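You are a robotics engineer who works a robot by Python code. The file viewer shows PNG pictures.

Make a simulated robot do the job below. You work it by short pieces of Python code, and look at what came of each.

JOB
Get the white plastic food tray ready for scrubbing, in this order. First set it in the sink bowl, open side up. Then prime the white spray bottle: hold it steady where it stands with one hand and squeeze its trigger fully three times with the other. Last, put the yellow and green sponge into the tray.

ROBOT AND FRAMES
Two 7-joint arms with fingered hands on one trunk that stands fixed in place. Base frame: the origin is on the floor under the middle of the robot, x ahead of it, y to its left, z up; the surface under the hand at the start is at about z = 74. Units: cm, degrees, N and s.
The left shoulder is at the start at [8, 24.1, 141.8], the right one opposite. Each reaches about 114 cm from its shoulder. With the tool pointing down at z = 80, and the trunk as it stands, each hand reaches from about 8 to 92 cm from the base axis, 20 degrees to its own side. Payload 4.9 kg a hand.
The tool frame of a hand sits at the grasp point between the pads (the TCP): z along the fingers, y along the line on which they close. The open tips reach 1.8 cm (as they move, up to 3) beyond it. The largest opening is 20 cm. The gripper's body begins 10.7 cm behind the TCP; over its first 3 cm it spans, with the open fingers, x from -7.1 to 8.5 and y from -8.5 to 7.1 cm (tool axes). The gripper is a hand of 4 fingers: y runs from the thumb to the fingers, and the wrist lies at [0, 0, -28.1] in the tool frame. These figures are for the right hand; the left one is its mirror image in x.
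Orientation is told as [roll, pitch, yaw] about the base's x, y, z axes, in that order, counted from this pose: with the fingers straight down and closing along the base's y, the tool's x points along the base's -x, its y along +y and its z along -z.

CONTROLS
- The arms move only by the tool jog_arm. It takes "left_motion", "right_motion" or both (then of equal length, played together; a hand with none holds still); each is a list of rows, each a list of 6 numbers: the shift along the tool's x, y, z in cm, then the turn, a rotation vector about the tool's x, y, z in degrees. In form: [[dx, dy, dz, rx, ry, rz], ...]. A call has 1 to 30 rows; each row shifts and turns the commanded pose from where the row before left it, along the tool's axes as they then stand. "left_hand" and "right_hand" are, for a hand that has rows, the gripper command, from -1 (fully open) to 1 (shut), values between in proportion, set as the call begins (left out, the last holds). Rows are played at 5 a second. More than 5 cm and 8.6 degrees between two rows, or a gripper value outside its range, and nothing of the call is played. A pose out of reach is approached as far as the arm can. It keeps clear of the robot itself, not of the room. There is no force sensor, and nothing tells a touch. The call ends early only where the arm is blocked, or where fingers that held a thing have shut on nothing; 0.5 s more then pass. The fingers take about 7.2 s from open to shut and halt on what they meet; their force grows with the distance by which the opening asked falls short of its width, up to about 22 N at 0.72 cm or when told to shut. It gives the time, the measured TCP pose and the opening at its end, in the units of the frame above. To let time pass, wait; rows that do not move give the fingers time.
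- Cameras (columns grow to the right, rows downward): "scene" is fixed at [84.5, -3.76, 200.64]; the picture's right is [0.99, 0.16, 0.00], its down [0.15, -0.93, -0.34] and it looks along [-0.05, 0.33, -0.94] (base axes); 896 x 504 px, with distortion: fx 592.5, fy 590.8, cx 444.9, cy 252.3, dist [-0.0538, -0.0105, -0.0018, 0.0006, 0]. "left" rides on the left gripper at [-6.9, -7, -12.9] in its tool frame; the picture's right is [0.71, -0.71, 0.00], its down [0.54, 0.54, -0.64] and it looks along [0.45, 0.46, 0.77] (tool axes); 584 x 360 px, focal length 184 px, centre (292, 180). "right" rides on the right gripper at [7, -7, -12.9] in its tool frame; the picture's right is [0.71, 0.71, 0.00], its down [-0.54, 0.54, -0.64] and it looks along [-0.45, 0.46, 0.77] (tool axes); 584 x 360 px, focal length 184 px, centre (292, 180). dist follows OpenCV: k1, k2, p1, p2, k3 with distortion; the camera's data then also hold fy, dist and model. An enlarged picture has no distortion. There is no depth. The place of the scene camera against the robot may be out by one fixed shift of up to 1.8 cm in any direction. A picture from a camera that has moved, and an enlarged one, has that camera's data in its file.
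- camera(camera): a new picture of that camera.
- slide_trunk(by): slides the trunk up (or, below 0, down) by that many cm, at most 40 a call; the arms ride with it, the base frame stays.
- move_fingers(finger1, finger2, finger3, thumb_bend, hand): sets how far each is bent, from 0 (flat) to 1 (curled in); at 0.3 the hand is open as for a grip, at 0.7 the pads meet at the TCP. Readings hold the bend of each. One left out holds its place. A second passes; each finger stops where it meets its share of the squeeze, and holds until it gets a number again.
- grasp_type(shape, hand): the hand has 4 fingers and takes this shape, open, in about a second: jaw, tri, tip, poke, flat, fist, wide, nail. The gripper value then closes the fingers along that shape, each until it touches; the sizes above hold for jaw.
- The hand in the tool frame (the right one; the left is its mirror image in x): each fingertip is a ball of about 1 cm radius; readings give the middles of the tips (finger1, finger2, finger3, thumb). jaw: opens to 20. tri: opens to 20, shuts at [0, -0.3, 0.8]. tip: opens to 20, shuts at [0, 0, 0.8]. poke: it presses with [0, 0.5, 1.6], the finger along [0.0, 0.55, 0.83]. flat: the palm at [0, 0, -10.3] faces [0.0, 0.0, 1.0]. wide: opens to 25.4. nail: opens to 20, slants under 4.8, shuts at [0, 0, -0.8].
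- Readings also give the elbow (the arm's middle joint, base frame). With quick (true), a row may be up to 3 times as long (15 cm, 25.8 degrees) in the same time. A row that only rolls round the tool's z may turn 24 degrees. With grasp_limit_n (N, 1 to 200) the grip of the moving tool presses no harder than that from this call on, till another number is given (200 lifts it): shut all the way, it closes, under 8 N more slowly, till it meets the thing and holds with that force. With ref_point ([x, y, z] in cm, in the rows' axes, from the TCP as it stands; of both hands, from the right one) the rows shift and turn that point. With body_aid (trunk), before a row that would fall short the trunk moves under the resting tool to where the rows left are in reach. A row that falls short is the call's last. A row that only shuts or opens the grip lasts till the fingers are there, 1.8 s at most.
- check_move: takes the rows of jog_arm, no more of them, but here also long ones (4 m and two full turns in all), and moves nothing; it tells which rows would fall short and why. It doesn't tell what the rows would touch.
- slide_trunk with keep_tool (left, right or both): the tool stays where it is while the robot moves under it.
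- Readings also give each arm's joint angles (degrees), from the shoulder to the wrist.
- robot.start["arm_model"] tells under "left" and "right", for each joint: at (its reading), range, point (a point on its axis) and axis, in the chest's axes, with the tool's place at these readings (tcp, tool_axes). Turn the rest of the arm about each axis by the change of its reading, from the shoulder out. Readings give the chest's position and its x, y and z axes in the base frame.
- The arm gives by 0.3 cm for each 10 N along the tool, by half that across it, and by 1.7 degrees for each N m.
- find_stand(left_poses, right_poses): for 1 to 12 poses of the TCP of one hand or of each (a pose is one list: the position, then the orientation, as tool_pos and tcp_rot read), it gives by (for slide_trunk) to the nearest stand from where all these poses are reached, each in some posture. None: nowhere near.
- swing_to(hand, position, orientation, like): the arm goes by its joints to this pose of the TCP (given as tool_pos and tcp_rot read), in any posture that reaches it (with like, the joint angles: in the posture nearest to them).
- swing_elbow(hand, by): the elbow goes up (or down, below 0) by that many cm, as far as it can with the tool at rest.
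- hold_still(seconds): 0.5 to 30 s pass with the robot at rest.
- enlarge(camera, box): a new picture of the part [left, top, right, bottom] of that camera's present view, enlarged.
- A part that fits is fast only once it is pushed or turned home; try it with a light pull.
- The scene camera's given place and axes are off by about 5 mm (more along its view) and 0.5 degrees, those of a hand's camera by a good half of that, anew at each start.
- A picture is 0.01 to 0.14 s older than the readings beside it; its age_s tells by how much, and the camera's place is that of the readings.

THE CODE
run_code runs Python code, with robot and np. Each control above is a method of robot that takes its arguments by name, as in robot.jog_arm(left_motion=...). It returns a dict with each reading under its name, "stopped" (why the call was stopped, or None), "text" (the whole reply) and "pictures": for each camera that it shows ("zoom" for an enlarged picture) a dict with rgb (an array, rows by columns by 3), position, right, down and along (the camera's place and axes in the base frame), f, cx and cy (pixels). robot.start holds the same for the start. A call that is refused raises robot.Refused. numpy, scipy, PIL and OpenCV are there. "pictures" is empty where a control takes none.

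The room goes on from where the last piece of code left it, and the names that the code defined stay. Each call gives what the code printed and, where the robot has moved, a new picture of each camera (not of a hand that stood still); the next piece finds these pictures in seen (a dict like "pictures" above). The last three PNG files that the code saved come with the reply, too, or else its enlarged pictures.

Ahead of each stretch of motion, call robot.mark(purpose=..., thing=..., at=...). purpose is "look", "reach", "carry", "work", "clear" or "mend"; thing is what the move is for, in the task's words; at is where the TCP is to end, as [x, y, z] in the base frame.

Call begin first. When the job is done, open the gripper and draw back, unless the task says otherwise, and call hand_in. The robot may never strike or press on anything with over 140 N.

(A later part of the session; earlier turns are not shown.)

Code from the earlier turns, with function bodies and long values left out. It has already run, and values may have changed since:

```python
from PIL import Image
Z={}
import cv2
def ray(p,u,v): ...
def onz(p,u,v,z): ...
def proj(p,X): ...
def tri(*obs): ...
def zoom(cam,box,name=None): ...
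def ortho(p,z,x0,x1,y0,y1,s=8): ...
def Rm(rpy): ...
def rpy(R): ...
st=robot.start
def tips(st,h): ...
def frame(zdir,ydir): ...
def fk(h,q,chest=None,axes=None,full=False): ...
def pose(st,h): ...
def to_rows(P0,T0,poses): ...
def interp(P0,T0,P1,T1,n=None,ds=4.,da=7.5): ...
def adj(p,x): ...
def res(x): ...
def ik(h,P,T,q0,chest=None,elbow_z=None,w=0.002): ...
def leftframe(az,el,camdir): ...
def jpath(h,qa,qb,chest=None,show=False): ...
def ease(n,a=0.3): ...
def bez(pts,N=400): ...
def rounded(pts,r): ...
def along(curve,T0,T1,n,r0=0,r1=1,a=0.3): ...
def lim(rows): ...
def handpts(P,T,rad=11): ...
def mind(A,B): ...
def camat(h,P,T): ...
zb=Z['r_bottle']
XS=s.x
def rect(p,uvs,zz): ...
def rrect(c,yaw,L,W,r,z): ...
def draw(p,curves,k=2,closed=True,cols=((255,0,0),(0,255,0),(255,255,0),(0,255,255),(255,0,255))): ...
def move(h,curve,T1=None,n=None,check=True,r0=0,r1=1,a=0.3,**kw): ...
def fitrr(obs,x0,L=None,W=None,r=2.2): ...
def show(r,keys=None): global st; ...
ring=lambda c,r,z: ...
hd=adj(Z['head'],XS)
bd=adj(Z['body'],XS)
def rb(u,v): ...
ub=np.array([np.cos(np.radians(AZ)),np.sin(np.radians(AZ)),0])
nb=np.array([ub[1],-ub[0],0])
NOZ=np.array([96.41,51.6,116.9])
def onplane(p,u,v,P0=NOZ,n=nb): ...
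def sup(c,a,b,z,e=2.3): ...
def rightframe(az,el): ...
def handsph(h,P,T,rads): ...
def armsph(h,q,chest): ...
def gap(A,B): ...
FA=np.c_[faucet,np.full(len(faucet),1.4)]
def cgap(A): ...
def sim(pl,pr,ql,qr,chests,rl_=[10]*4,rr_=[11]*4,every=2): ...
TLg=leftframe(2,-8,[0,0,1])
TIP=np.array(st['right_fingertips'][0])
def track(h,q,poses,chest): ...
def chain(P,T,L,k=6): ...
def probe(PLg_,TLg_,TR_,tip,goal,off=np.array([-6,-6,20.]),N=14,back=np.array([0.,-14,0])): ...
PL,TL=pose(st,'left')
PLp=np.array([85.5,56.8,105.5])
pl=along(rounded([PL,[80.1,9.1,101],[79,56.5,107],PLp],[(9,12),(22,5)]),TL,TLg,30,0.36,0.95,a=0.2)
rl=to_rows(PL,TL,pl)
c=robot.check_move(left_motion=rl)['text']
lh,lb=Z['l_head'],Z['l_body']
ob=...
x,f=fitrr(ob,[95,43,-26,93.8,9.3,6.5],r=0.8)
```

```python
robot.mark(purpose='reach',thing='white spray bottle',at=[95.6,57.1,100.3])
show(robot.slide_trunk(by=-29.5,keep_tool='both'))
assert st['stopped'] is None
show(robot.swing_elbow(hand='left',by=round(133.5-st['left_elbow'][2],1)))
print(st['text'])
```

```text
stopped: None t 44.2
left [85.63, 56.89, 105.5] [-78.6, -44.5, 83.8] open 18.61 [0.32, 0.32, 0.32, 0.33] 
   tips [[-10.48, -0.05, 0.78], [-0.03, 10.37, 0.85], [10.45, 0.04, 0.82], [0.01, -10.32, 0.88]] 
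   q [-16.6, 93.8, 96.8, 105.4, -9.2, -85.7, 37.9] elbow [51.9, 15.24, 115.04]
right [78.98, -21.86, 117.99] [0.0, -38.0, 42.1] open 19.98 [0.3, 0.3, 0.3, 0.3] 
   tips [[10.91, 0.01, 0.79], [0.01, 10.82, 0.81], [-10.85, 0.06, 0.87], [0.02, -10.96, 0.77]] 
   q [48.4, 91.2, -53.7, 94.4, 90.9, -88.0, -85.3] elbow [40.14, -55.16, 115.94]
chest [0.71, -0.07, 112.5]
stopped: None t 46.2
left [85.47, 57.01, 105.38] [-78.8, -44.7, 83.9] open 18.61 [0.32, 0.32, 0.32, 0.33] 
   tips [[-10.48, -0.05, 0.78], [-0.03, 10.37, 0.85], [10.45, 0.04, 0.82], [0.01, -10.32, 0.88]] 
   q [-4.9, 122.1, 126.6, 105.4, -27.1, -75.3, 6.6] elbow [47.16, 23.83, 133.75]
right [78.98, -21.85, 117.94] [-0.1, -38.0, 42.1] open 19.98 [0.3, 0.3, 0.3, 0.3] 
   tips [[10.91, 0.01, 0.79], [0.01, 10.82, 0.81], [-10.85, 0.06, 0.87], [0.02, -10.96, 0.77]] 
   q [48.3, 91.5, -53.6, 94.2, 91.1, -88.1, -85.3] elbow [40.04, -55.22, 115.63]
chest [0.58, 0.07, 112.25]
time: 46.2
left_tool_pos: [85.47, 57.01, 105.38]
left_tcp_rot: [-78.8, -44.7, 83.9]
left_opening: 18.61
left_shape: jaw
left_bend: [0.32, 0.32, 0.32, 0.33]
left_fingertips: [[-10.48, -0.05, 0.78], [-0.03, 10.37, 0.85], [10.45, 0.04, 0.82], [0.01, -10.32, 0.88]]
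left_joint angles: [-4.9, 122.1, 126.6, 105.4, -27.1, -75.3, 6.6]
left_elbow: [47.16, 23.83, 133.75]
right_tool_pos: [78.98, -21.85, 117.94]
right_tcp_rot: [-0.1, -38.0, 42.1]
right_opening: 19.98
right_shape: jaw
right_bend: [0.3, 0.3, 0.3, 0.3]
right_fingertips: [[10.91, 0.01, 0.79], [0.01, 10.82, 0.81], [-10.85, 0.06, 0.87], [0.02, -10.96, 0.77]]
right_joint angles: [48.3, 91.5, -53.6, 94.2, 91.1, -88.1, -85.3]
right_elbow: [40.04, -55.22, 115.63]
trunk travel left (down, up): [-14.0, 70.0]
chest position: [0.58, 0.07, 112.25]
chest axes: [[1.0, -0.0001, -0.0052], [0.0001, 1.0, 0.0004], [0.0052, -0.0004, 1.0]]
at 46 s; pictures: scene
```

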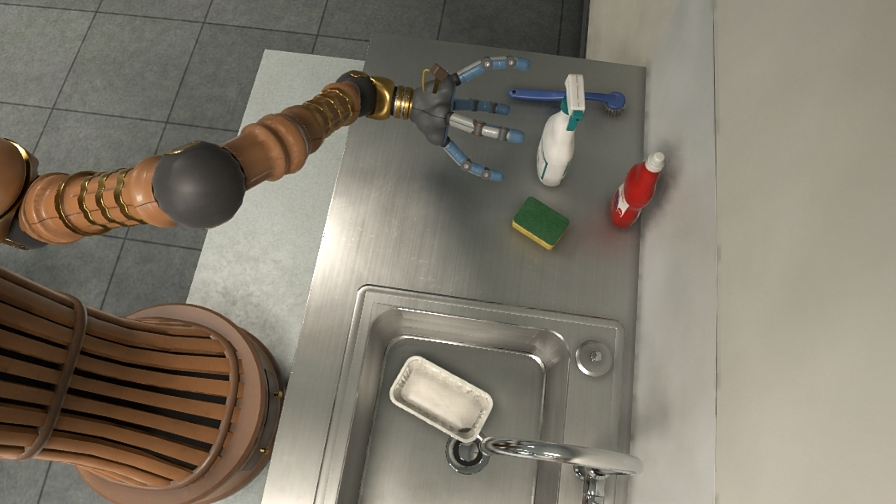

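```python
PL,TL=pose(st,'left');PR,TR=pose(st,'right');cl=np.array(st['chest position'])
TLg=leftframe(5,-5.5,[0,0,1]);PLg=np.array([95.5,57.05,100.4])
TRp=rightframe(41.2,20.7)
PRp2=np.array([95.0,46.5,112.3])-TRp@TIP
N=24
pl=along(bez([PL,[89,56.6,101.2],[92,56.75,100.7],PLg]),TL,TLg,N,0,0.7)
pr=along(bez([PR,[66,-8,120],[66,15,120],PRp2]),TR,TRp,N,0.3,1)
print(lim(to_rows(PL,TL,pl)),lim(to_rows(PR,TR,pr)))
ys=[48,49,50,51,51.5,52,52.5,53,53.5,54,54.5,55]
a=pl[1::2]+[pl[-1]]*len(ys);b=pr[1::2]+[(np.array([96.2,y,112.3])-TRp@TIP,TRp) for y in ys]
print(robot.check_move(left_motion=to_rows(PL,TL,a),right_motion=to_rows(PR,TR,b))['text'])
for ez in (None,126):
    q0=st['right_joint angles'] if ez is None else ik('right',PR,TR,st['right_joint angles'],chest=cl,elbow_z=ez)[0]
    print(q0,fk('right',q0,cl,full=True)[2][3])
    sim(pl+[pl[-1]]*8,pr+b[12:20],st['left_joint angles'],q0,cl,every=4)
```

```text
(np.float64(0.67), np.float64(0.33)) (np.float64(4.24), np.float64(5.99))
right hand would fall short: row 22, 23, 24 (row 22: the arm is stretched; short by 0.7 cm and 0.0 degrees; no clear posture reaches the last pose from here; with body_aid the robot looks for a place from which the rows are in reach)
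left fingertips at the last pose, as now bent (base frame): [[96.4, 64.4, 107.5], [95.1, 64.2, 92.9], [96.3, 49.6, 93.0], [97.7, 49.8, 107.5]]
right fingertips at the last pose, as now bent (base frame): [[96.2, 55.0, 112.4], [86.1, 60.6, 122.6], [90.4, 49.9, 132.8], [100.5, 44.1, 122.6]]
[48.3, 91.5, -53.6, 94.2, 91.1, -88.1, -85.3] [ 40.06 -55.42 115.75]
3 L [ 86.  57. 105.] [ -5. 121. 127. 104. -26. -75.   7.] [ 48.  24. 133.] R [ 76. -18. 118.] [ 47.  92. -54.  99.  91. -88. -79.] [ 41. -55. 116.] err 0.0 hh 58.5 aa 35.1 fau 47.8 11.3 ctr 13.7 30.5
7 L [ 88.  57. 103.] [ -5. 119. 129. 102. -23. -73.   6.] [ 48.  24. 132.] R [ 71.  -4. 120.] [ 38.  97. -56. 106.  89. -87. -62.] [ 45. -49. 120.] err 0.0 hh 46.2 aa 20.0 fau 47.6 10.5 ctr 11.7 28.9
11 L [ 90.  57. 102.] [ -4. 117. 130.  99. -20. -71.   5.] [ 49.  24. 130.] R [ 72.  12. 120.] [ 26.  94. -62. 111.  63. -72. -45.] [ 49. -41. 117.] err 0.0 hh 31.7 aa 9.1 fau 47.5 7.4 ctr 9.8 20.0
15 L [ 92.  57. 101.] [ -4. 114. 131.  94. -17. -68.   5.] [ 50.  24. 128.] R [ 80.  28. 121.] [ 10.  84. -68.  99.  26. -54. -35.] [ 52. -29. 109.] err 0.0 hh 19.1 aa 6.3 fau 47.7 16.5 ctr 8.6 11.8
19 L [ 95.  57. 100.] [ -3. 113. 132.  90. -17. -65.   6.] [ 50.  25. 127.] R [ 89.  40. 122.] [-11.  73. -57.  69. -16. -27. -22.] [ 50. -13. 102.] err 0.01 hh 6.3 aa 6.3 fau 48.0 22.6 ctr 8.3 4.6
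23 L [ 96.  57. 100.] [ -3. 113. 132.  89. -16. -64.   6.] [ 50.  25. 127.] R [ 92.  43. 122.] [-24.  70. -37.  51. -48. -12. -10.] [ 46.  -4. 100.] err 0.01 hh 3.4 aa 3.4 fau 48.1 24.1 ctr 8.2 4.7
27 L [ 96.  57. 100.] [ -3. 113. 132.  89. -16. -64.   6.] [ 50.  25. 127.] R [ 93.  48. 122.] [-32.  77. -32.  33. -94. -10.  34.] [ 44.   1. 105.] err 0.08 hh 1.7 aa 1.7 fau 48.1 26.9 ctr 8.2 11.0
31 L [ 96.  57. 100.] [ -3. 113. 132.  89. -16. -64.   6.] [ 50.  25. 127.] R [ 93.  50. 122.] [ -34.   84.  -46.   20. -105.  -15.   59.] [ 43.   3. 110.] err 0.05 hh 1.5 aa 1.5 fau 48.1 28.6 ctr 8.2 14.8
[ 55.74 106.14 -69.38  93.56 107.06 -70.77 -88.28] [ 35.04 -57.32 125.96]
3 L [ 86.  57. 105.] [ -5. 121. 127. 104. -26. -75.   7.] [ 48.  24. 133.] R [ 76. -18. 118.] [ 56. 108. -69.  99. 107. -70. -82.] [ 35. -57. 127.] err 0.0 hh 58.5 aa 35.1 fau 47.8 11.3 ctr 13.7 38.5
7 L [ 88.  57. 103.] [ -5. 119. 129. 102. -23. -73.   6.] [ 48.  24. 132.] R [ 71.  -4. 120.] [ 47. 115. -70. 106. 104. -66. -64.] [ 38. -51. 132.] err 0.0 hh 46.2 aa 20.0 fau 47.6 10.5 ctr 11.7 41.7
11 L [ 90.  57. 102.] [ -4. 117. 130.  99. -20. -71.   5.] [ 49.  24. 130.] R [ 72.  12. 120.] [ 34. 114. -77. 111.  73. -51. -36.] [ 44. -43. 131.] err 0.01 hh 31.7 aa 9.1 fau 47.5 7.4 ctr 9.8 37.1
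15 L [ 92.  57. 101.] [ -4. 114. 131.  94. -17. -68.   5.] [ 50.  24. 128.] R [ 80.  28. 121.] [ 14.  98. -81.  99.  26. -47. -17.] [ 52. -31. 119.] err 0.01 hh 19.1 aa 6.3 fau 47.7 16.5 ctr 8.6 21.5
19 L [ 95.  57. 100.] [ -3. 113. 132.  90. -17. -65.   6.] [ 50.  25. 127.] R [ 89.  40. 122.] [ -7.  81. -72.  69. -20. -30.  -3.] [ 52. -15. 107.] err 0.01 hh 6.3 aa 6.3 fau 48.0 21.9 ctr 8.3 9.5
23 L [ 96.  57. 100.] [ -3. 113. 132.  89. -16. -64.   6.] [ 50.  25. 127.] R [ 92.  43. 122.] [-17.  77. -60.  51. -50. -21.  15.] [ 49.  -8. 105.] err 0.01 hh 3.4 aa 3.4 fau 48.1 22.9 ctr 8.2 7.7
27 L [ 96.  57. 100.] [ -3. 113. 132.  89. -16. -64.   6.] [ 50.  25. 127.] R [ 93.  48. 122.] [-27.  82. -60.  33. -72. -18.  39.] [ 46.  -1. 108.] err 0.02 hh 1.7 aa 1.7 fau 48.1 26.1 ctr 8.2 12.1
31 L [ 96.  57. 100.] [ -3. 113. 132.  89. -16. -64.   6.] [ 50.  25. 127.] R [ 93.  50. 122.] [-33.  86. -67.  20. -84. -19.  58.] [ 44.   3. 111.] err 0.04 hh 1.5 aa 1.5 fau 48.1 28.4 ctr 8.2 15.6
at 46 s; pictures: scene
```

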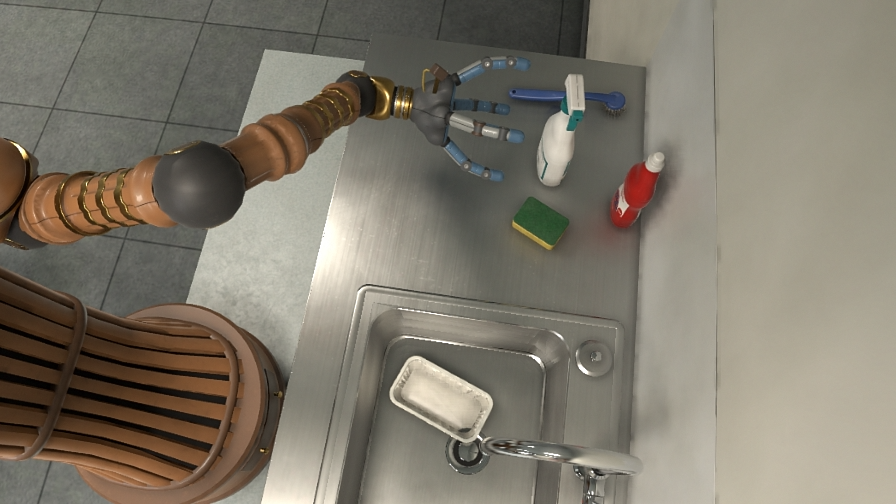

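```python
show(robot.swing_elbow(hand='right',by=10),['right'])
PL,TL=pose(st,'left');PR,TR=pose(st,'right')
pl=along(bez([PL,[89,56.6,101.2],[92,56.75,100.7],PLg]),TL,TLg,N,0,0.7)
pr=along(bez([PR,[66,-8,120],[66,15,120],PRp2]),TR,TRp,N,0.3,1)
rl,rr=to_rows(PL,TL,pl),to_rows(PR,TR,pr)
c=robot.check_move(left_motion=rl,right_motion=rr)['text'];print(c);assert c.startswith('every')
show(robot.jog_arm(left_motion=rl,right_motion=rr))
print(tips(st,'left'),tips(st,'right')[0])
```

```text
stopped: None t 47.6
right [79.0, -21.89, 117.91] [-0.1, -38.0, 42.1] open 19.98 [0.3, 0.3, 0.3, 0.3] 
   tips [[10.91, 0.01, 0.79], [0.01, 10.82, 0.81], [-10.85, 0.06, 0.87], [0.02, -10.96, 0.77]] 
   q [55.8, 105.0, -68.2, 94.2, 105.9, -71.6, -87.8] elbow [35.09, -57.46, 125.13]
chest [0.58, 0.05, 112.29]
every row is in reach
left fingertips at the last pose, as now bent (base frame): [[96.4, 64.4, 107.6], [95.0, 64.3, 93.0], [96.3, 49.6, 93.0], [97.6, 49.9, 107.6]]
right fingertips at the last pose, as now bent (base frame): [[95.0, 46.5, 112.4], [84.9, 52.1, 122.6], [89.2, 41.4, 132.8], [99.3, 35.7, 122.6]]
stopped: None t 53.6
left [95.44, 57.04, 100.37] [-82.7, -44.4, 90.0] open 18.61 [0.32, 0.32, 0.32, 0.33] 
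   tips [[-10.48, -0.05, 0.78], [-0.03, 10.37, 0.85], [10.45, 0.04, 0.82], [0.01, -10.32, 0.88]] 
   q [-9.8, 104.6, 118.7, 89.6, -10.1, -67.2, 17.4] elbow [51.99, 20.27, 121.71]
right [91.66, 43.43, 122.23] [179.8, -69.4, -138.4] open 19.98 [0.3, 0.3, 0.3, 0.3] 
   tips [[10.96, 0.05, 0.79], [0.01, 10.82, 0.81], [-10.85, 0.06, 0.87], [0.02, -10.96, 0.77]] 
   q [-18.2, 74.2, -52.6, 53.5, -49.0, -18.1, 6.0] elbow [48.48, -7.34, 102.64]
chest [0.59, 0.28, 112.2]
[[ 96.22  64.56 107.67]
 [ 94.97  64.33  92.96]
 [ 96.25  49.67  92.96]
 [ 97.62  49.95 107.6 ]] [ 95.07  46.52 112.25]
at 54 s; pictures: scene, right, left
```

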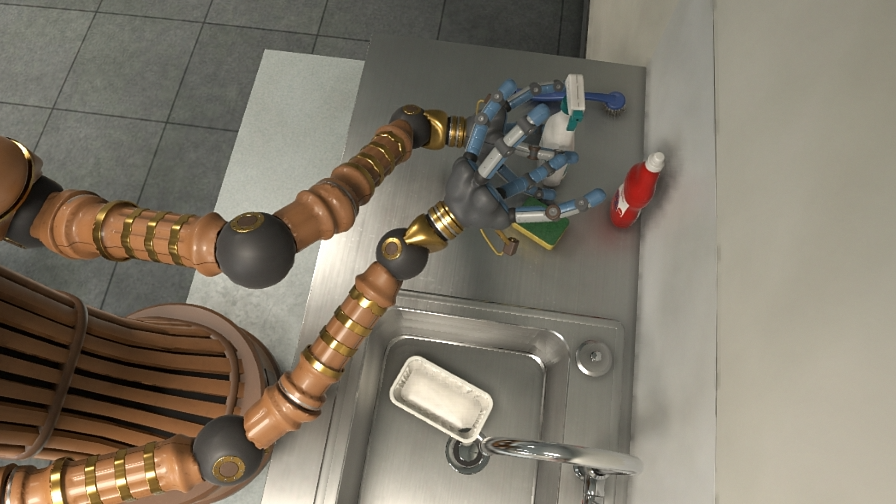

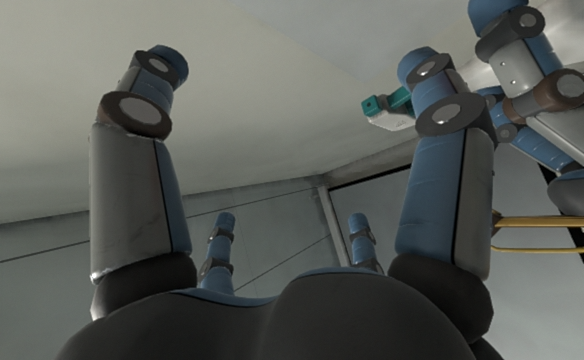

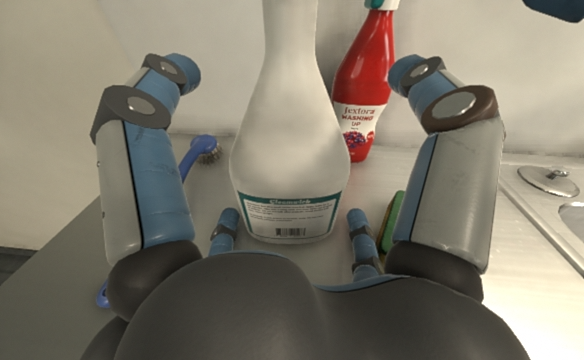

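```python
S3=dict(seen)
zoom('scene',[535,65,615,195],'sb0');zoom('left',[200,0,420,250],'lb0')
show(robot.jog_arm(left_motion=[[0]*6]*17,left_hand=0.05,grasp_limit_n=200),['left'])
print(tips(st,'left'))
zoom('scene',[535,65,615,195],'sb1');zoom('left',[200,0,420,250],'lb1')
Image.fromarray(np.hstack([Z['sb0']['rgb'][:,250:650],Z['sb1']['rgb'][:,250:650]])).save('o.png')
Image.fromarray(np.hstack([Z['lb0']['rgb'],Z['lb1']['rgb']])).save('o2.png')
```

```text
stopped: None t 59.0
left [95.64, 56.98, 100.49] [-82.9, -44.3, 90.0] open 11.41 [0.5, 0.42, 0.43, 0.5] 
   tips [[-6.05, -0.04, 0.68], [-0.36, 8.14, 0.89], [7.61, -0.45, 0.8], [0.07, -5.85, 0.68]] 
   q [-9.7, 104.6, 118.7, 89.4, -10.1, -67.2, 17.5] elbow [51.67, 20.31, 121.28]
chest [0.56, 0.29, 112.2]
[[ 96.32  61.34 104.68]
 [ 95.52  62.96  94.88]
 [ 96.49  51.29  95.42]
 [ 97.04  52.93 104.54]]
at 59 s; pictures: scene, left, o.png, o2.png
```

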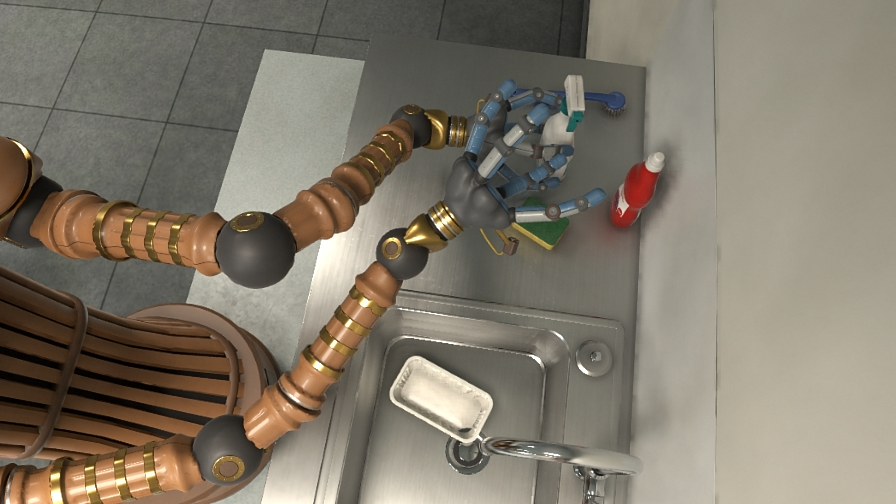

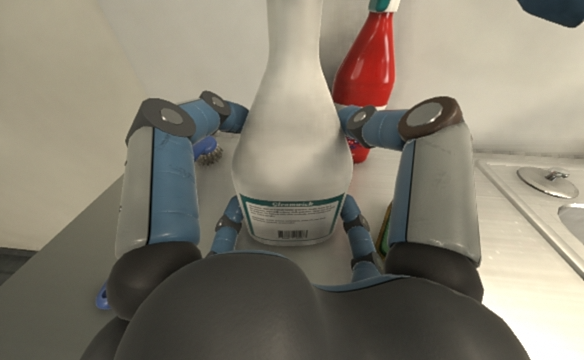

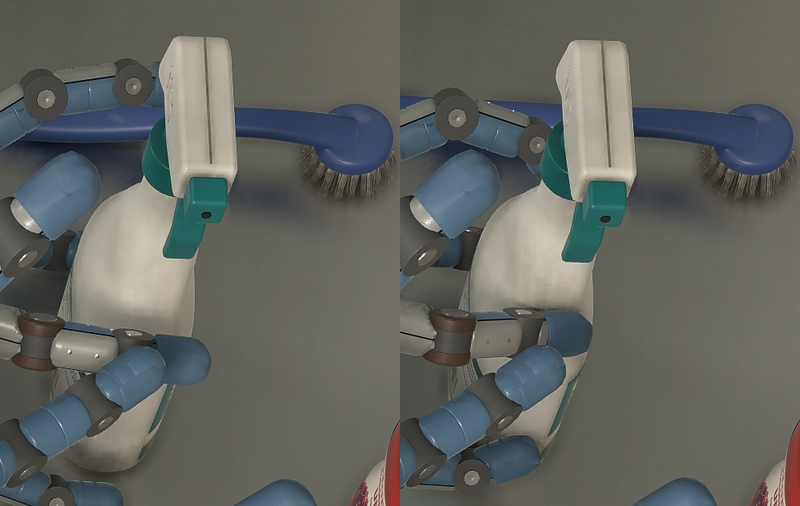

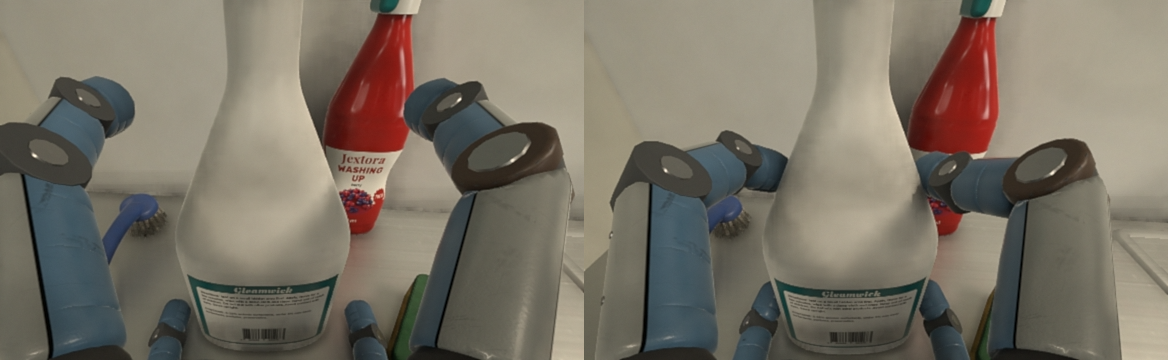

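```python
def reach(x,ys,z=112.3,T=None):
    PR,TR=pose(st,'right');T=TRp if T is None else T
    t=robot.check_move(right_motion=to_rows(PR,TR,[(np.array([x,y,z])-T@TIP,T) for y in ys]))['text']
    return '\n'.join(l for l in t.split('\n') if 'fingertips' not in l)
ys=np.r_[48,50,51,52,np.arange(52.4,56,0.2)];print(list(enumerate(ys.round(1).tolist(),1)))
for x in (96.2,95.2): print(x,reach(x,ys))
z=zoom('right',[345,55,455,145],'rb1');im=draw(z,[],2)
for X in (NOZ,[96.3,52.46,113.1],[96.3,52.65,111.1],tips(st,'right')[0]):
    uv=proj(z,X)[0]*2;cv2.circle(im,(int(uv[0]),int(uv[1])),3,(255,0,0),1)
cv2.circle(im,(int(uv[0]),int(uv[1])),int(2*z['f']/((X-z['position'])@z['along'])),(255,0,0),1)
Image.fromarray(im).save('o.png')
```

```text
[(1, 48.0), (2, 50.0), (3, 51.0), (4, 52.0), (5, 52.4), (6, 52.6), (7, 52.8), (8, 53.0), (9, 53.2), (10, 53.4), (11, 53.6), (12, 53.8), (13, 54.0), (14, 54.2), (15, 54.4), (16, 54.6), (17, 54.8), (18, 55.0), (19, 55.2), (20, 55.4), (21, 55.6), (22, 55.8), (23, 56.0)]
96.2 every row is in reach
95.2 every row is in reach
at 59 s; pictures: scene, o.png
```

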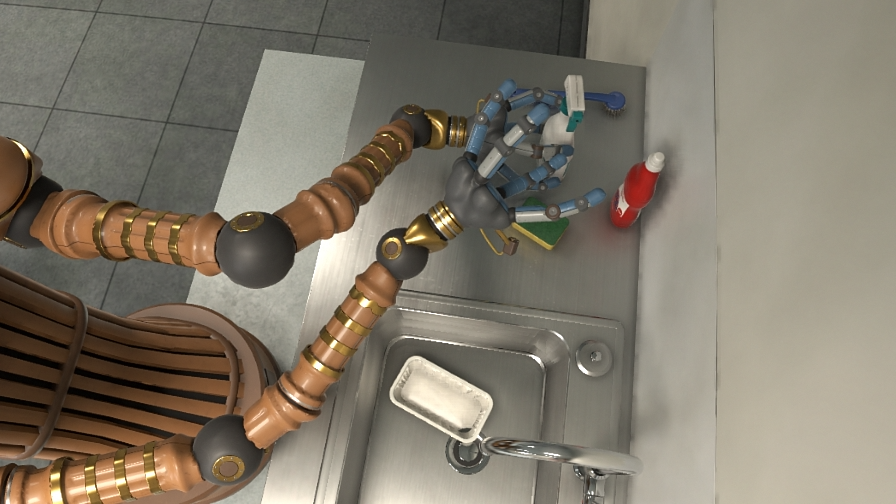

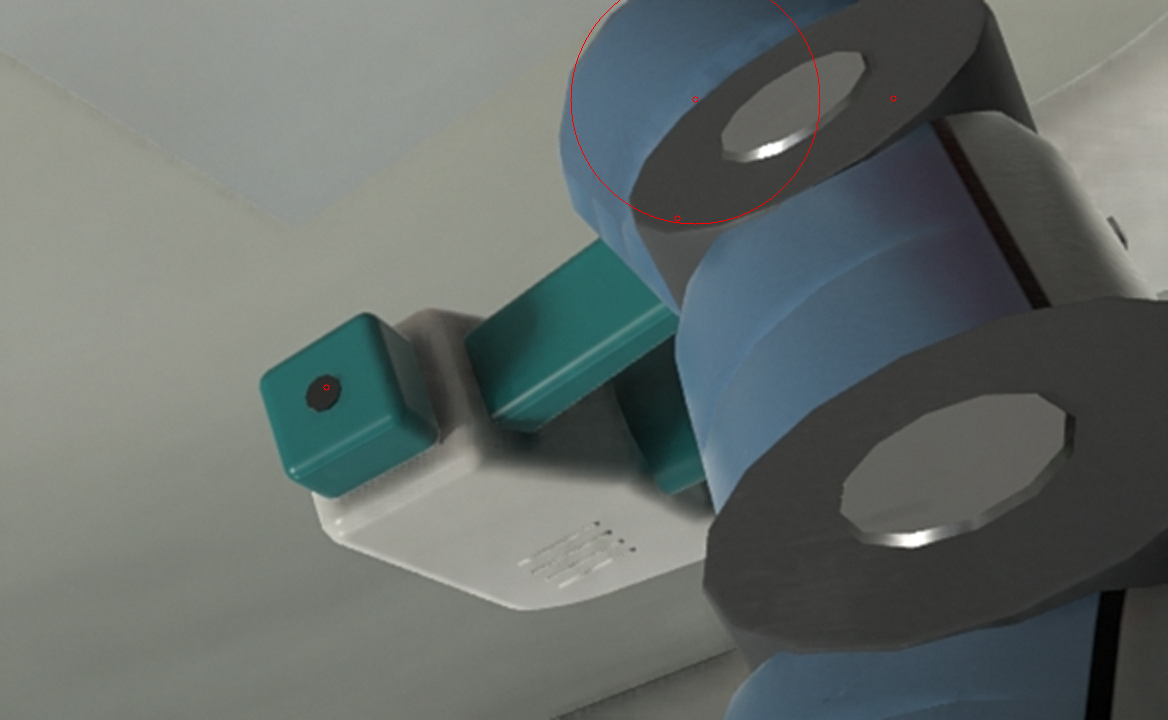

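```python
for x in (96.2,95.6,95.0): print(x,reach(x,[49,51,52,56]))
for az,el in ((41.2,18),(41.2,23),(39,20.7),(43,20.7)): print(az,el,reach(96.2,[49,51,52,56],T=rightframe(az,el)))
```

```text
96.2 right hand would fall short: row 4 (row 4: the arm would meet the other arm; short by 2.5 cm and 0.0 degrees; no clear posture reaches the last pose from here; with body_aid the robot looks for a place from which the rows are in reach)
95.6 right hand would fall short: row 4 (row 4: the arm is stretched; short by 2.0 cm and 0.0 degrees; no clear posture reaches the last pose from here; with body_aid the robot looks for a place from which the rows are in reach)
95.0 right hand would fall short: row 4 (row 4: the arm would meet the other arm; short by 1.8 cm and 0.0 degrees; no clear posture reaches the last pose from here; with body_aid the robot looks for a place from which the rows are in reach)
41.2 18 right hand would fall short: row 4 (row 4: the arm is stretched; short by 2.7 cm and 0.0 degrees; no clear posture reaches the last pose from here; with body_aid the robot looks for a place from which the rows are in reach)
41.2 23 right hand would fall short: row 4 (row 4: the arm is stretched; short by 2.4 cm and 0.0 degrees; no clear posture reaches the last pose from here; with body_aid the robot looks for a place from which the rows are in reach)
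39 20.7 right hand would fall short: row 4 (row 4: the arm is stretched; short by 2.8 cm and 0.0 degrees; no clear posture reaches the last pose from here; with body_aid the robot looks for a place from which the rows are in reach)
43 20.7 right hand would fall short: row 4 (row 4: the arm is stretched; short by 2.3 cm and 0.0 degrees; no clear posture reaches the last pose from here; with body_aid the robot looks for a place from which the rows are in reach)
at 59 s; pictures: scene
```

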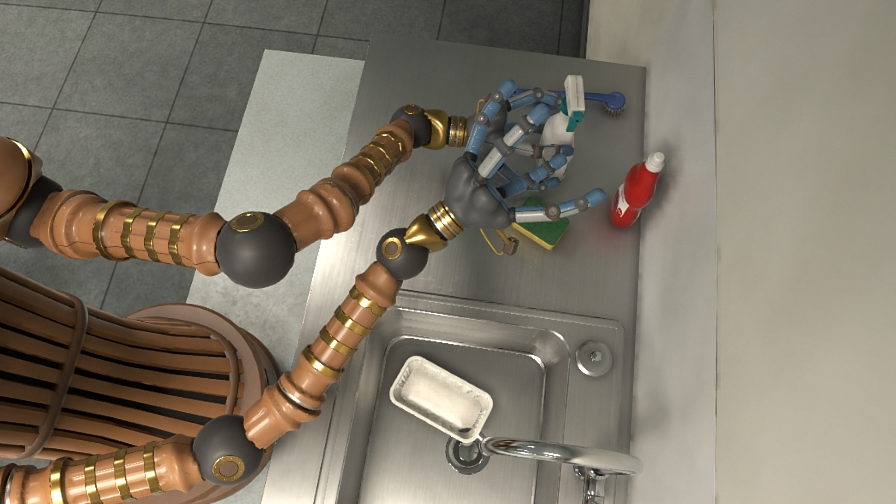

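```python
robot.mark(purpose='work',thing='white spray bottle',at=[94.7,56.3,100.5])
PL,TL=pose(st,'left')
ps=[(PL,TL)]*5+along(bez([PL,PL+[-.2,-.15,.25],PL+[-.7,-.55,.25],PL+[-.9,-.7,0]]),TL,TL,6)
show(robot.jog_arm(left_motion=to_rows(PL,TL,ps),left_hand=0.3),['left'])
show(robot.swing_elbow(hand='left',by=9),['left'])
print(tips(st,'left'))
zoom('scene',[535,65,615,195],'sb2');zoom('left',[200,0,420,250],'lb2');zoom('right',[345,55,455,145],'rb2')
Image.fromarray(np.hstack([Z['sb1']['rgb'][:,250:650],Z['sb2']['rgb'][:,250:650]])).save('o.png')
Image.fromarray(np.hstack([Z['lb1']['rgb'],Z['lb2']['rgb']])).save('o2.png')
Image.fromarray(Z['rb2']['rgb']).save('o3.png')
for x in (95.3,): print(x,reach(x,[49,51,52,53.5,56]))
```

```text
stopped: None t 61.7
left [94.61, 56.25, 100.47] [-82.9, -44.2, 90.1] open 11.4 [0.5, 0.42, 0.43, 0.5] 
   tips [[-5.85, -0.07, 0.59], [-0.36, 8.14, 0.89], [7.71, -0.37, 0.89], [0.07, -5.85, 0.68]] 
   q [-11.0, 105.0, 118.4, 91.9, -9.7, -68.4, 17.3] elbow [51.44, 19.29, 122.08]
chest [0.56, 0.29, 112.2]
stopped: None t 63.2
left [94.6, 56.25, 100.47] [-82.8, -44.2, 90.1] open 11.42 [0.5, 0.42, 0.43, 0.5] 
   tips [[-5.85, -0.07, 0.59], [-0.3, 8.07, 0.85], [7.71, -0.37, 0.89], [0.07, -5.85, 0.68]] 
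   q [0.7, 118.2, 140.9, 91.9, -18.4, -63.7, -2.3] elbow [49.09, 27.36, 130.87]
chest [0.65, 0.29, 112.2]
[[ 95.19  60.45 104.55]
 [ 94.42  62.12  94.86]
 [ 95.54  50.55  95.28]
 [ 96.01  52.22 104.52]]
95.3 right hand would fall short: row 5 (row 5: the arm is stretched; short by 1.3 cm and 0.0 degrees; no clear posture reaches the last pose from here; with body_aid the robot looks for a place from which the rows are in reach)
at 63 s; pictures: scene, left, o.png, o2.png, o3.png
```

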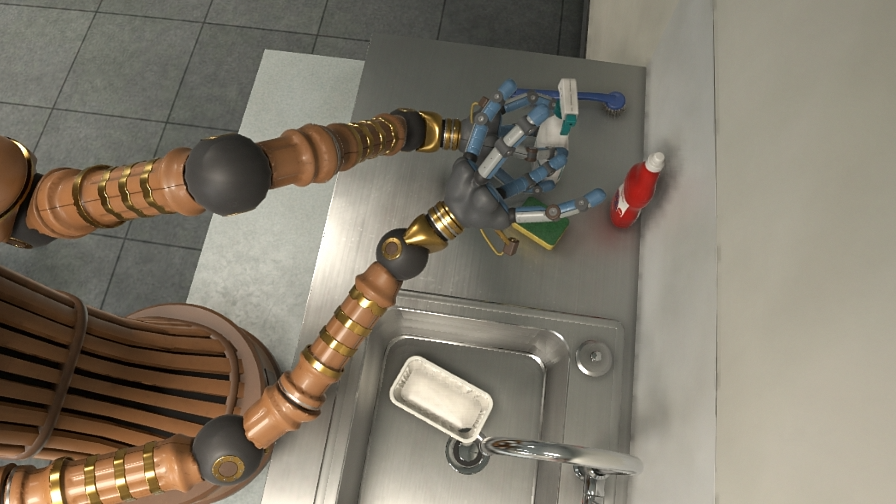

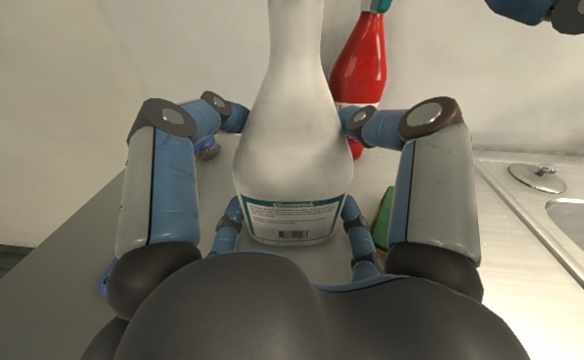

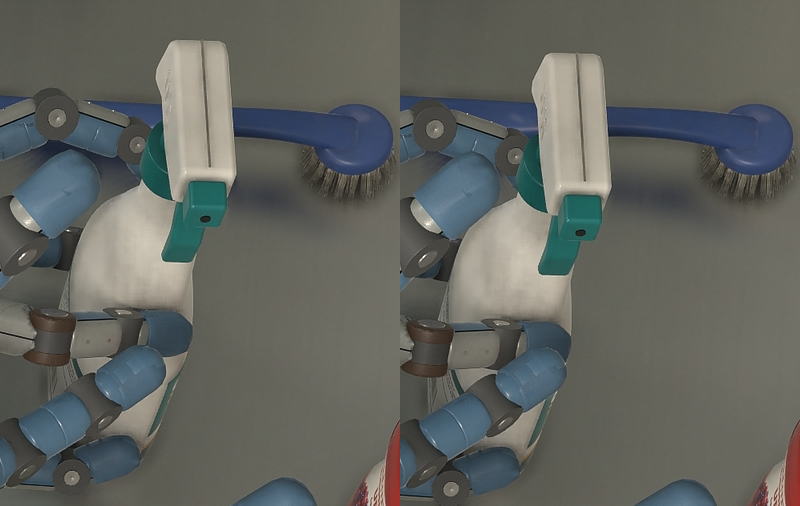

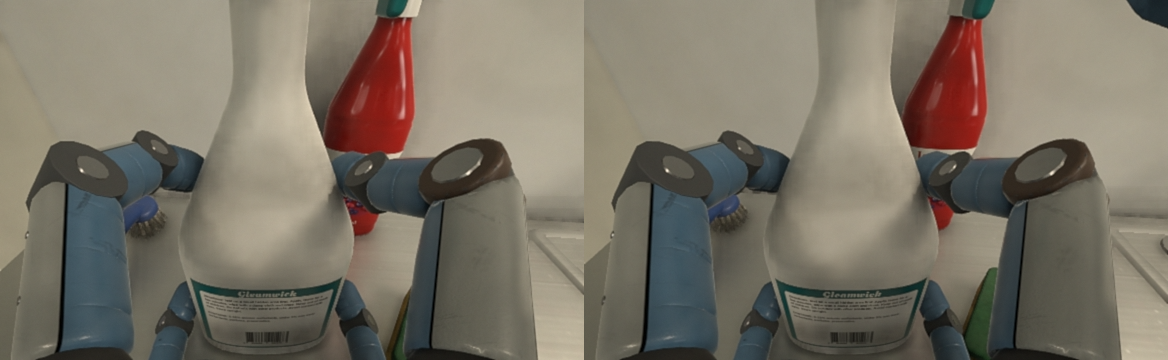

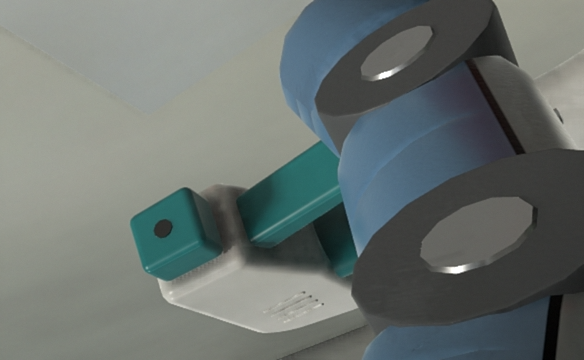

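```python
N2,e=tri((adj(Z['sb2'],XS),430.5,232.5),(Z['rb2'],162,228));print(N2,e)
N0=onz(adj(Z['sb0'],XS),456,215,116.9);N2s=onz(adj(Z['sb2'],XS),430.5,232.5,116.9);print(N0,N2s)
dB=N2s-N0
F0=np.array([96.3,52.5,112.2])+dB-1.05*ub   # fingertip centre at first touch
print(dB,F0)
def tipto(pts,T=None):
    T=TRp if T is None else T
    PR,TR=pose(st,'right');return to_rows(PR,TR,[(np.array(p)-T@TIP,T) for p in pts])
TIP=np.array([10.94,0.03,0.79])
t0=tips(st,'right')[0]
path=[P for P,T in along(rounded([t0,F0-2*ub,F0+1.6*ub],1.0),TRp,TRp,10)]
robot.mark(purpose='work',thing='trigger of the white spray bottle',at=[round(float(v),1) for v in F0+2.2*ub-TRp@TIP])
show(robot.jog_arm(right_motion=tipto(path)))
def look(n):
    t=tips(st,'right')[0];print('tip',t,'travel',((t-F0)@ub).round(2),'side',((t-F0)@nb).round(2))
    zoom('scene',[535,65,615,195],'sb'+n);zoom('left',[250,0,450,120],'lb'+n);zoom('right',[335,30,485,150],'rb'+n)
look('3')
```

```text
[ 95.32  50.59 116.91] [0.02, 0.02]
[ 96.3   51.62 116.9 ] [ 95.31  50.6  116.9 ]
[-0.99 -1.02  0.  ] [ 95.43  50.44 112.2 ]
stopped: None t 65.8
left [94.65, 56.47, 100.65] [-82.7, -43.9, 90.0] open 11.41 [0.5, 0.42, 0.43, 0.5] 
   tips [[-5.89, -0.04, 0.61], [-0.3, 8.07, 0.85], [7.71, -0.37, 0.89], [0.07, -5.85, 0.68]] 
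   q [0.9, 118.3, 140.9, 91.7, -18.8, -63.6, -1.8] elbow [48.8, 27.31, 130.47]
right [92.23, 49.02, 122.31] [-178.1, -70.2, -141.3] open 19.97 [0.3, 0.3, 0.3, 0.3] 
   tips [[10.91, -0.19, 0.76], [0.01, 10.82, 0.81], [-10.85, 0.06, 0.87], [0.02, -10.96, 0.77]] 
   q [-29.0, 78.7, -45.9, 35.5, -71.8, -14.5, 23.4] elbow [45.46, -0.23, 106.22]
chest [0.62, 0.29, 112.21]
tip [ 95.78  51.65 112.3 ] travel 1.16 side 0.49
at 66 s; pictures: scene, right, 146_zoom.png, 147_zoom.png, 148_zoom.png
```

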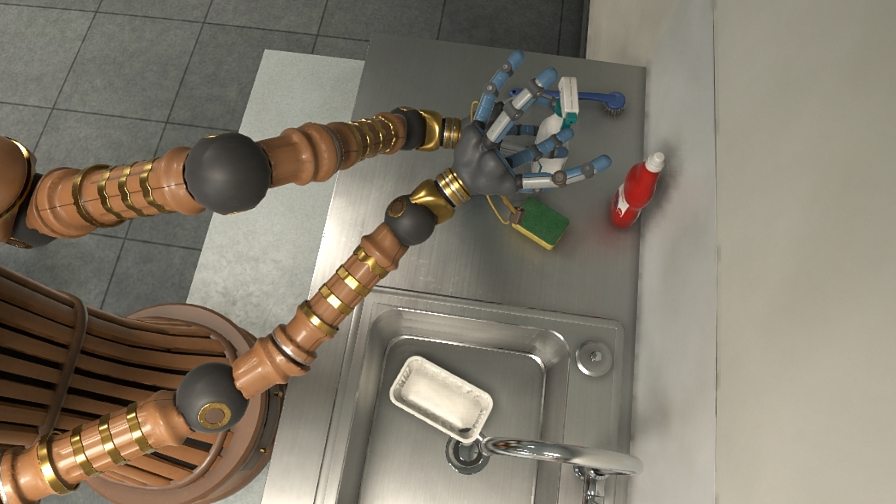

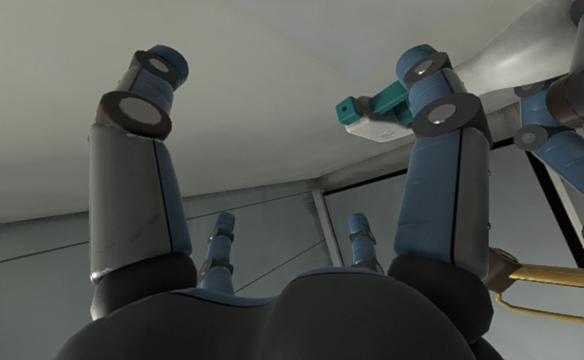

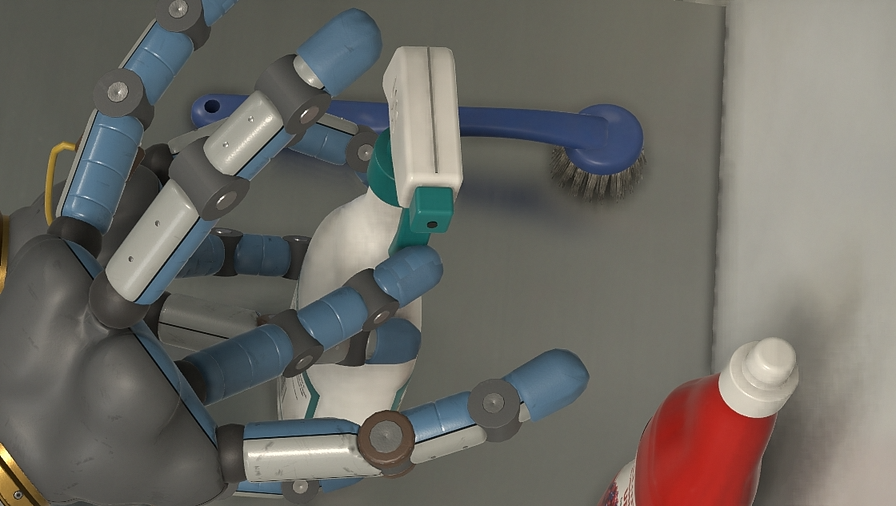

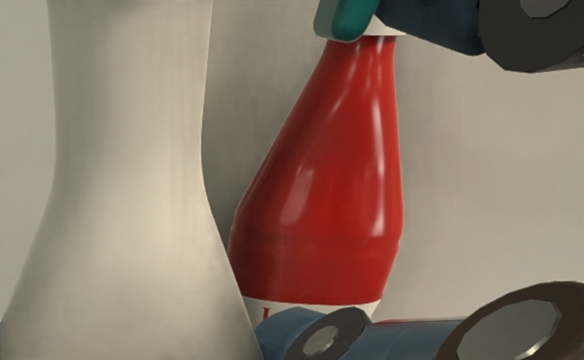

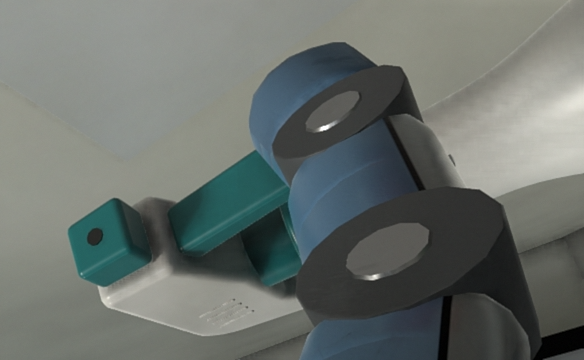

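```python
def trig(p,st_):
    im=p['rgb'].astype(int);m=(im[...,1]>im[...,0]+22)&(im[...,1]>im[...,2]-2)&(im[...,2]>im[...,0]+10)
    m[int(p['cy']-p['f']*150/184.2):]=False
    ys_,xs_=np.nonzero(m);P,T=pose(st_,'left');P0=P+np.array([0.15,0,0])
    u=np.percentile(xs_,0.5);v=np.median(ys_[xs_<=u+1])
    A=onplane(p,u,v,P0+0.6*nb)
    row=im[int(v)-2 if v>2 else 0:int(v)+3].mean((0,2));g=np.diff(row)
    lo=int(p['cx']+p['f']*22/184.2);hi=min(int(p['cx']+p['f']*40/184.2),int(u)-3)
    k=lo+np.argmax(np.abs(g[lo:hi]))+.5;B=onplane(p,k,v,P0)
    return round(float((B-A)@ub),2),A,B,(u,k)
print(trig(Z['lb2'],st));print(trig(Z['lb3'],st))
print(onz(adj(Z['sb3'],XS),433,225,116.9)-N2s)
```

```text
(2.8, array([ 95.93,  52.03, 111.19]), array([ 95.01,  54.74, 111.19]), (np.float64(389.0), np.float64(311.5)))
(2.21, array([ 95.82,  52.97, 111.21]), array([ 94.96,  55.09, 111.2 ]), (np.float64(333.0), np.float64(210.5)))
[0.07 0.38 0.  ]
at 66 s; pictures: none, as the robot has not moved
```

```python
def rel(dv,n,T=None):
    T=TRp if T is None else T
    s=np.diff(np.r_[0,ease(n)]);return [[float(a) for a in T.T@np.array(dv)*k]+[0,0,0] for k in s]
def trig(p,st_):
    im=p['rgb'].astype(int);m=(im[...,1]>im[...,0]+9)&(im[...,2]>im[...,0]-2)&(im[...,1]>im[...,2]+3)
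    m[int(p['cy']-p['f']*150/184.2):]=False
    m=cv2.morphologyEx(m.astype(np.uint8),cv2.MORPH_OPEN,np.ones((3,3),np.uint8))
    ys_,xs_=np.nonzero(m);P,T=pose(st_,'left');P0=P+np.array([0.15,0,0])
    u=xs_.min();v=np.median(ys_[xs_<=u+1])
    A=onplane(p,u,v,P0+0.6*nb)
    row=im[int(v)-2 if v>2 else 0:int(v)+3].mean((0,2));g=np.diff(row)
    lo=int(p['cx']+p['f']*15/184.2);hi=min(int(p['cx']+p['f']*40/184.2),int(u)-4)
    k=lo+np.argmax(np.abs(g[lo:hi]))+.5;B=onplane(p,k,v,P0)
    return round(float((B-A)@ub),2),A,B,(int(u),float(k))
print(trig(Z['lb2'],st));print(trig(Z['lb3'],st))
cmd=1.6*ub
dv=1.2*ub-0.75*nb;cmd=cmd+dv
show(robot.jog_arm(right_motion=rel(dv,4)))
look('4');print(trig(Z['lb4'],st))
```

```text
(2.44, array([ 95.89,  52.39, 111.21]), array([ 95.01,  54.74, 111.21]), (379, 311.5))
(1.89, array([ 95.78,  53.29, 111.23]), array([ 94.96,  55.1 , 111.22]), (315, 210.5))
stopped: None t 67.3
left [94.59, 56.49, 100.79] [-82.9, -43.5, 89.9] open 11.41 [0.5, 0.41, 0.43, 0.5] 
   tips [[-5.97, -0.04, 0.71], [-0.3, 8.07, 0.85], [7.71, -0.37, 0.89], [0.05, -5.89, 0.74]] 
   q [1.1, 118.3, 141.0, 91.7, -19.0, -63.9, -1.3] elbow [48.82, 27.44, 130.57]
right [91.36, 49.94, 122.37] [-176.0, -70.0, -143.7] open 19.97 [0.3, 0.3, 0.3, 0.3] 
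   tips [[11.07, -0.21, 0.84], [0.01, 10.82, 0.81], [-10.85, 0.06, 0.87], [0.02, -10.96, 0.77]] 
   q [-30.2, 79.0, -45.9, 34.5, -72.4, -15.4, 23.2] elbow [45.0, 0.66, 106.37]
chest [0.53, 0.23, 112.3]
tip [ 95.15  52.53 112.26] travel 2.11 side -0.03
(1.37, array([ 95.61,  54.25, 111.53]), array([ 94.85,  55.53, 111.52]), (278, 203.5))
at 67 s; pictures: scene, right, 151_zoom.png, 152_zoom.png, 153_zoom.png
```

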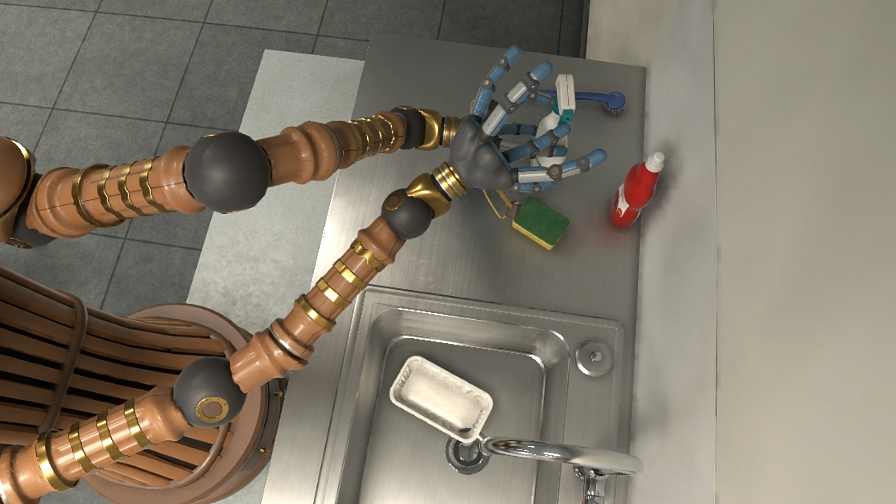

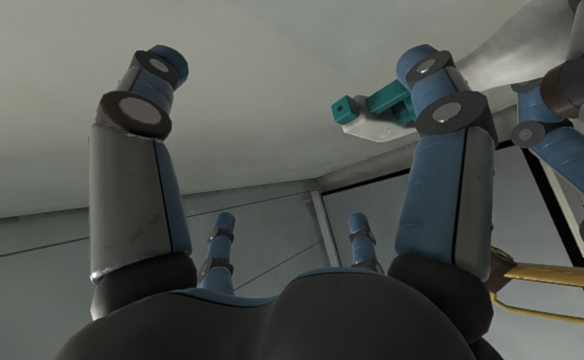

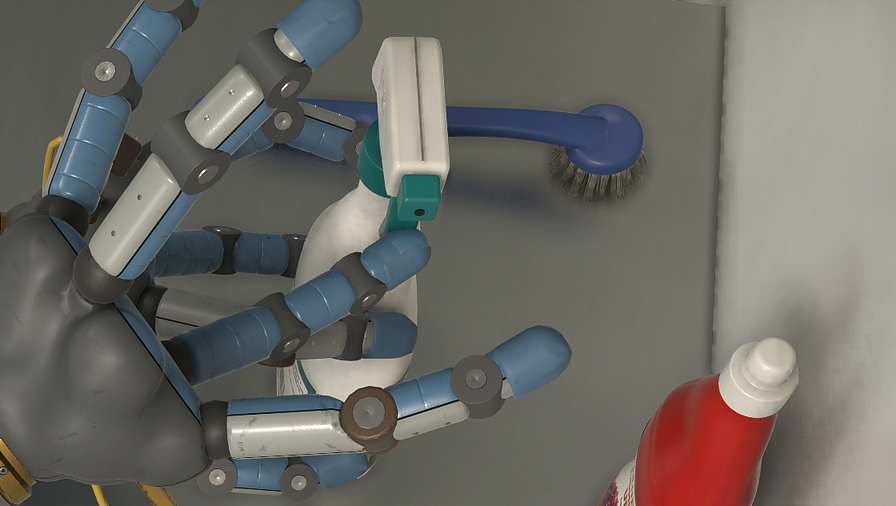

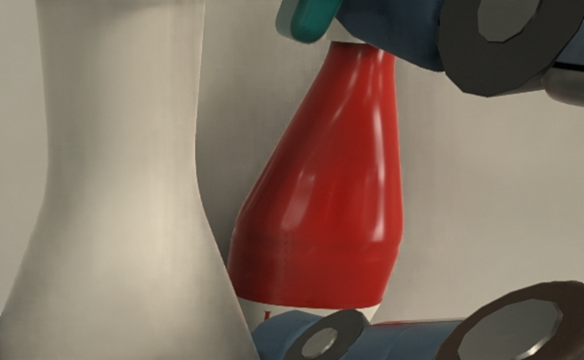

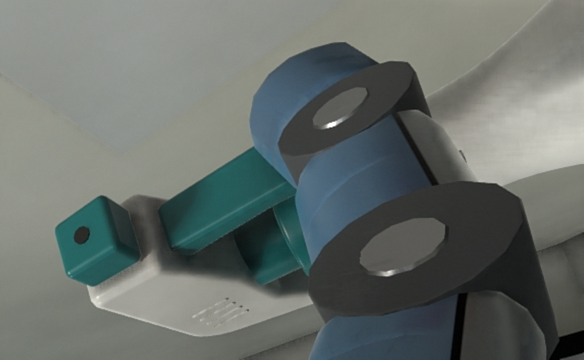

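```python
dv=0.9*ub-0.1*nb;cmd=cmd+dv
show(robot.jog_arm(right_motion=rel(dv,3)))
look('5');print(trig(Z['lb5'],st))
```

```text
stopped: None t 68.5
left [94.5, 56.55, 100.84] [-82.6, -43.0, 90.0] open 11.36 [0.5, 0.41, 0.43, 0.5] 
   tips [[-5.97, -0.04, 0.71], [-0.29, 8.11, 0.89], [7.65, -0.44, 0.79], [0.01, -5.66, 0.76]] 
   q [1.3, 118.4, 141.0, 91.6, -19.3, -63.6, -0.8] elbow [48.72, 27.62, 130.64]
right [91.5, 50.79, 122.23] [-175.4, -70.4, -144.5] open 19.99 [0.29, 0.3, 0.3, 0.3] 
   tips [[11.06, -0.22, 0.8], [0.01, 10.82, 0.81], [-10.85, 0.06, 0.87], [0.02, -10.96, 0.77]] 
   q [-31.8, 80.6, -46.7, 30.6, -76.4, -15.3, 28.1] elbow [44.09, 1.81, 107.71]
chest [0.52, 0.23, 112.3]
tip [ 95.24  53.26 112.08] travel 2.83 side 0.14
(1.08, array([ 95.47,  54.74, 111.52]), array([ 94.75,  55.74, 111.51]), (257, 198.5))
at 68 s; pictures: scene, right, 156_zoom.png, 157_zoom.png, 158_zoom.png
```

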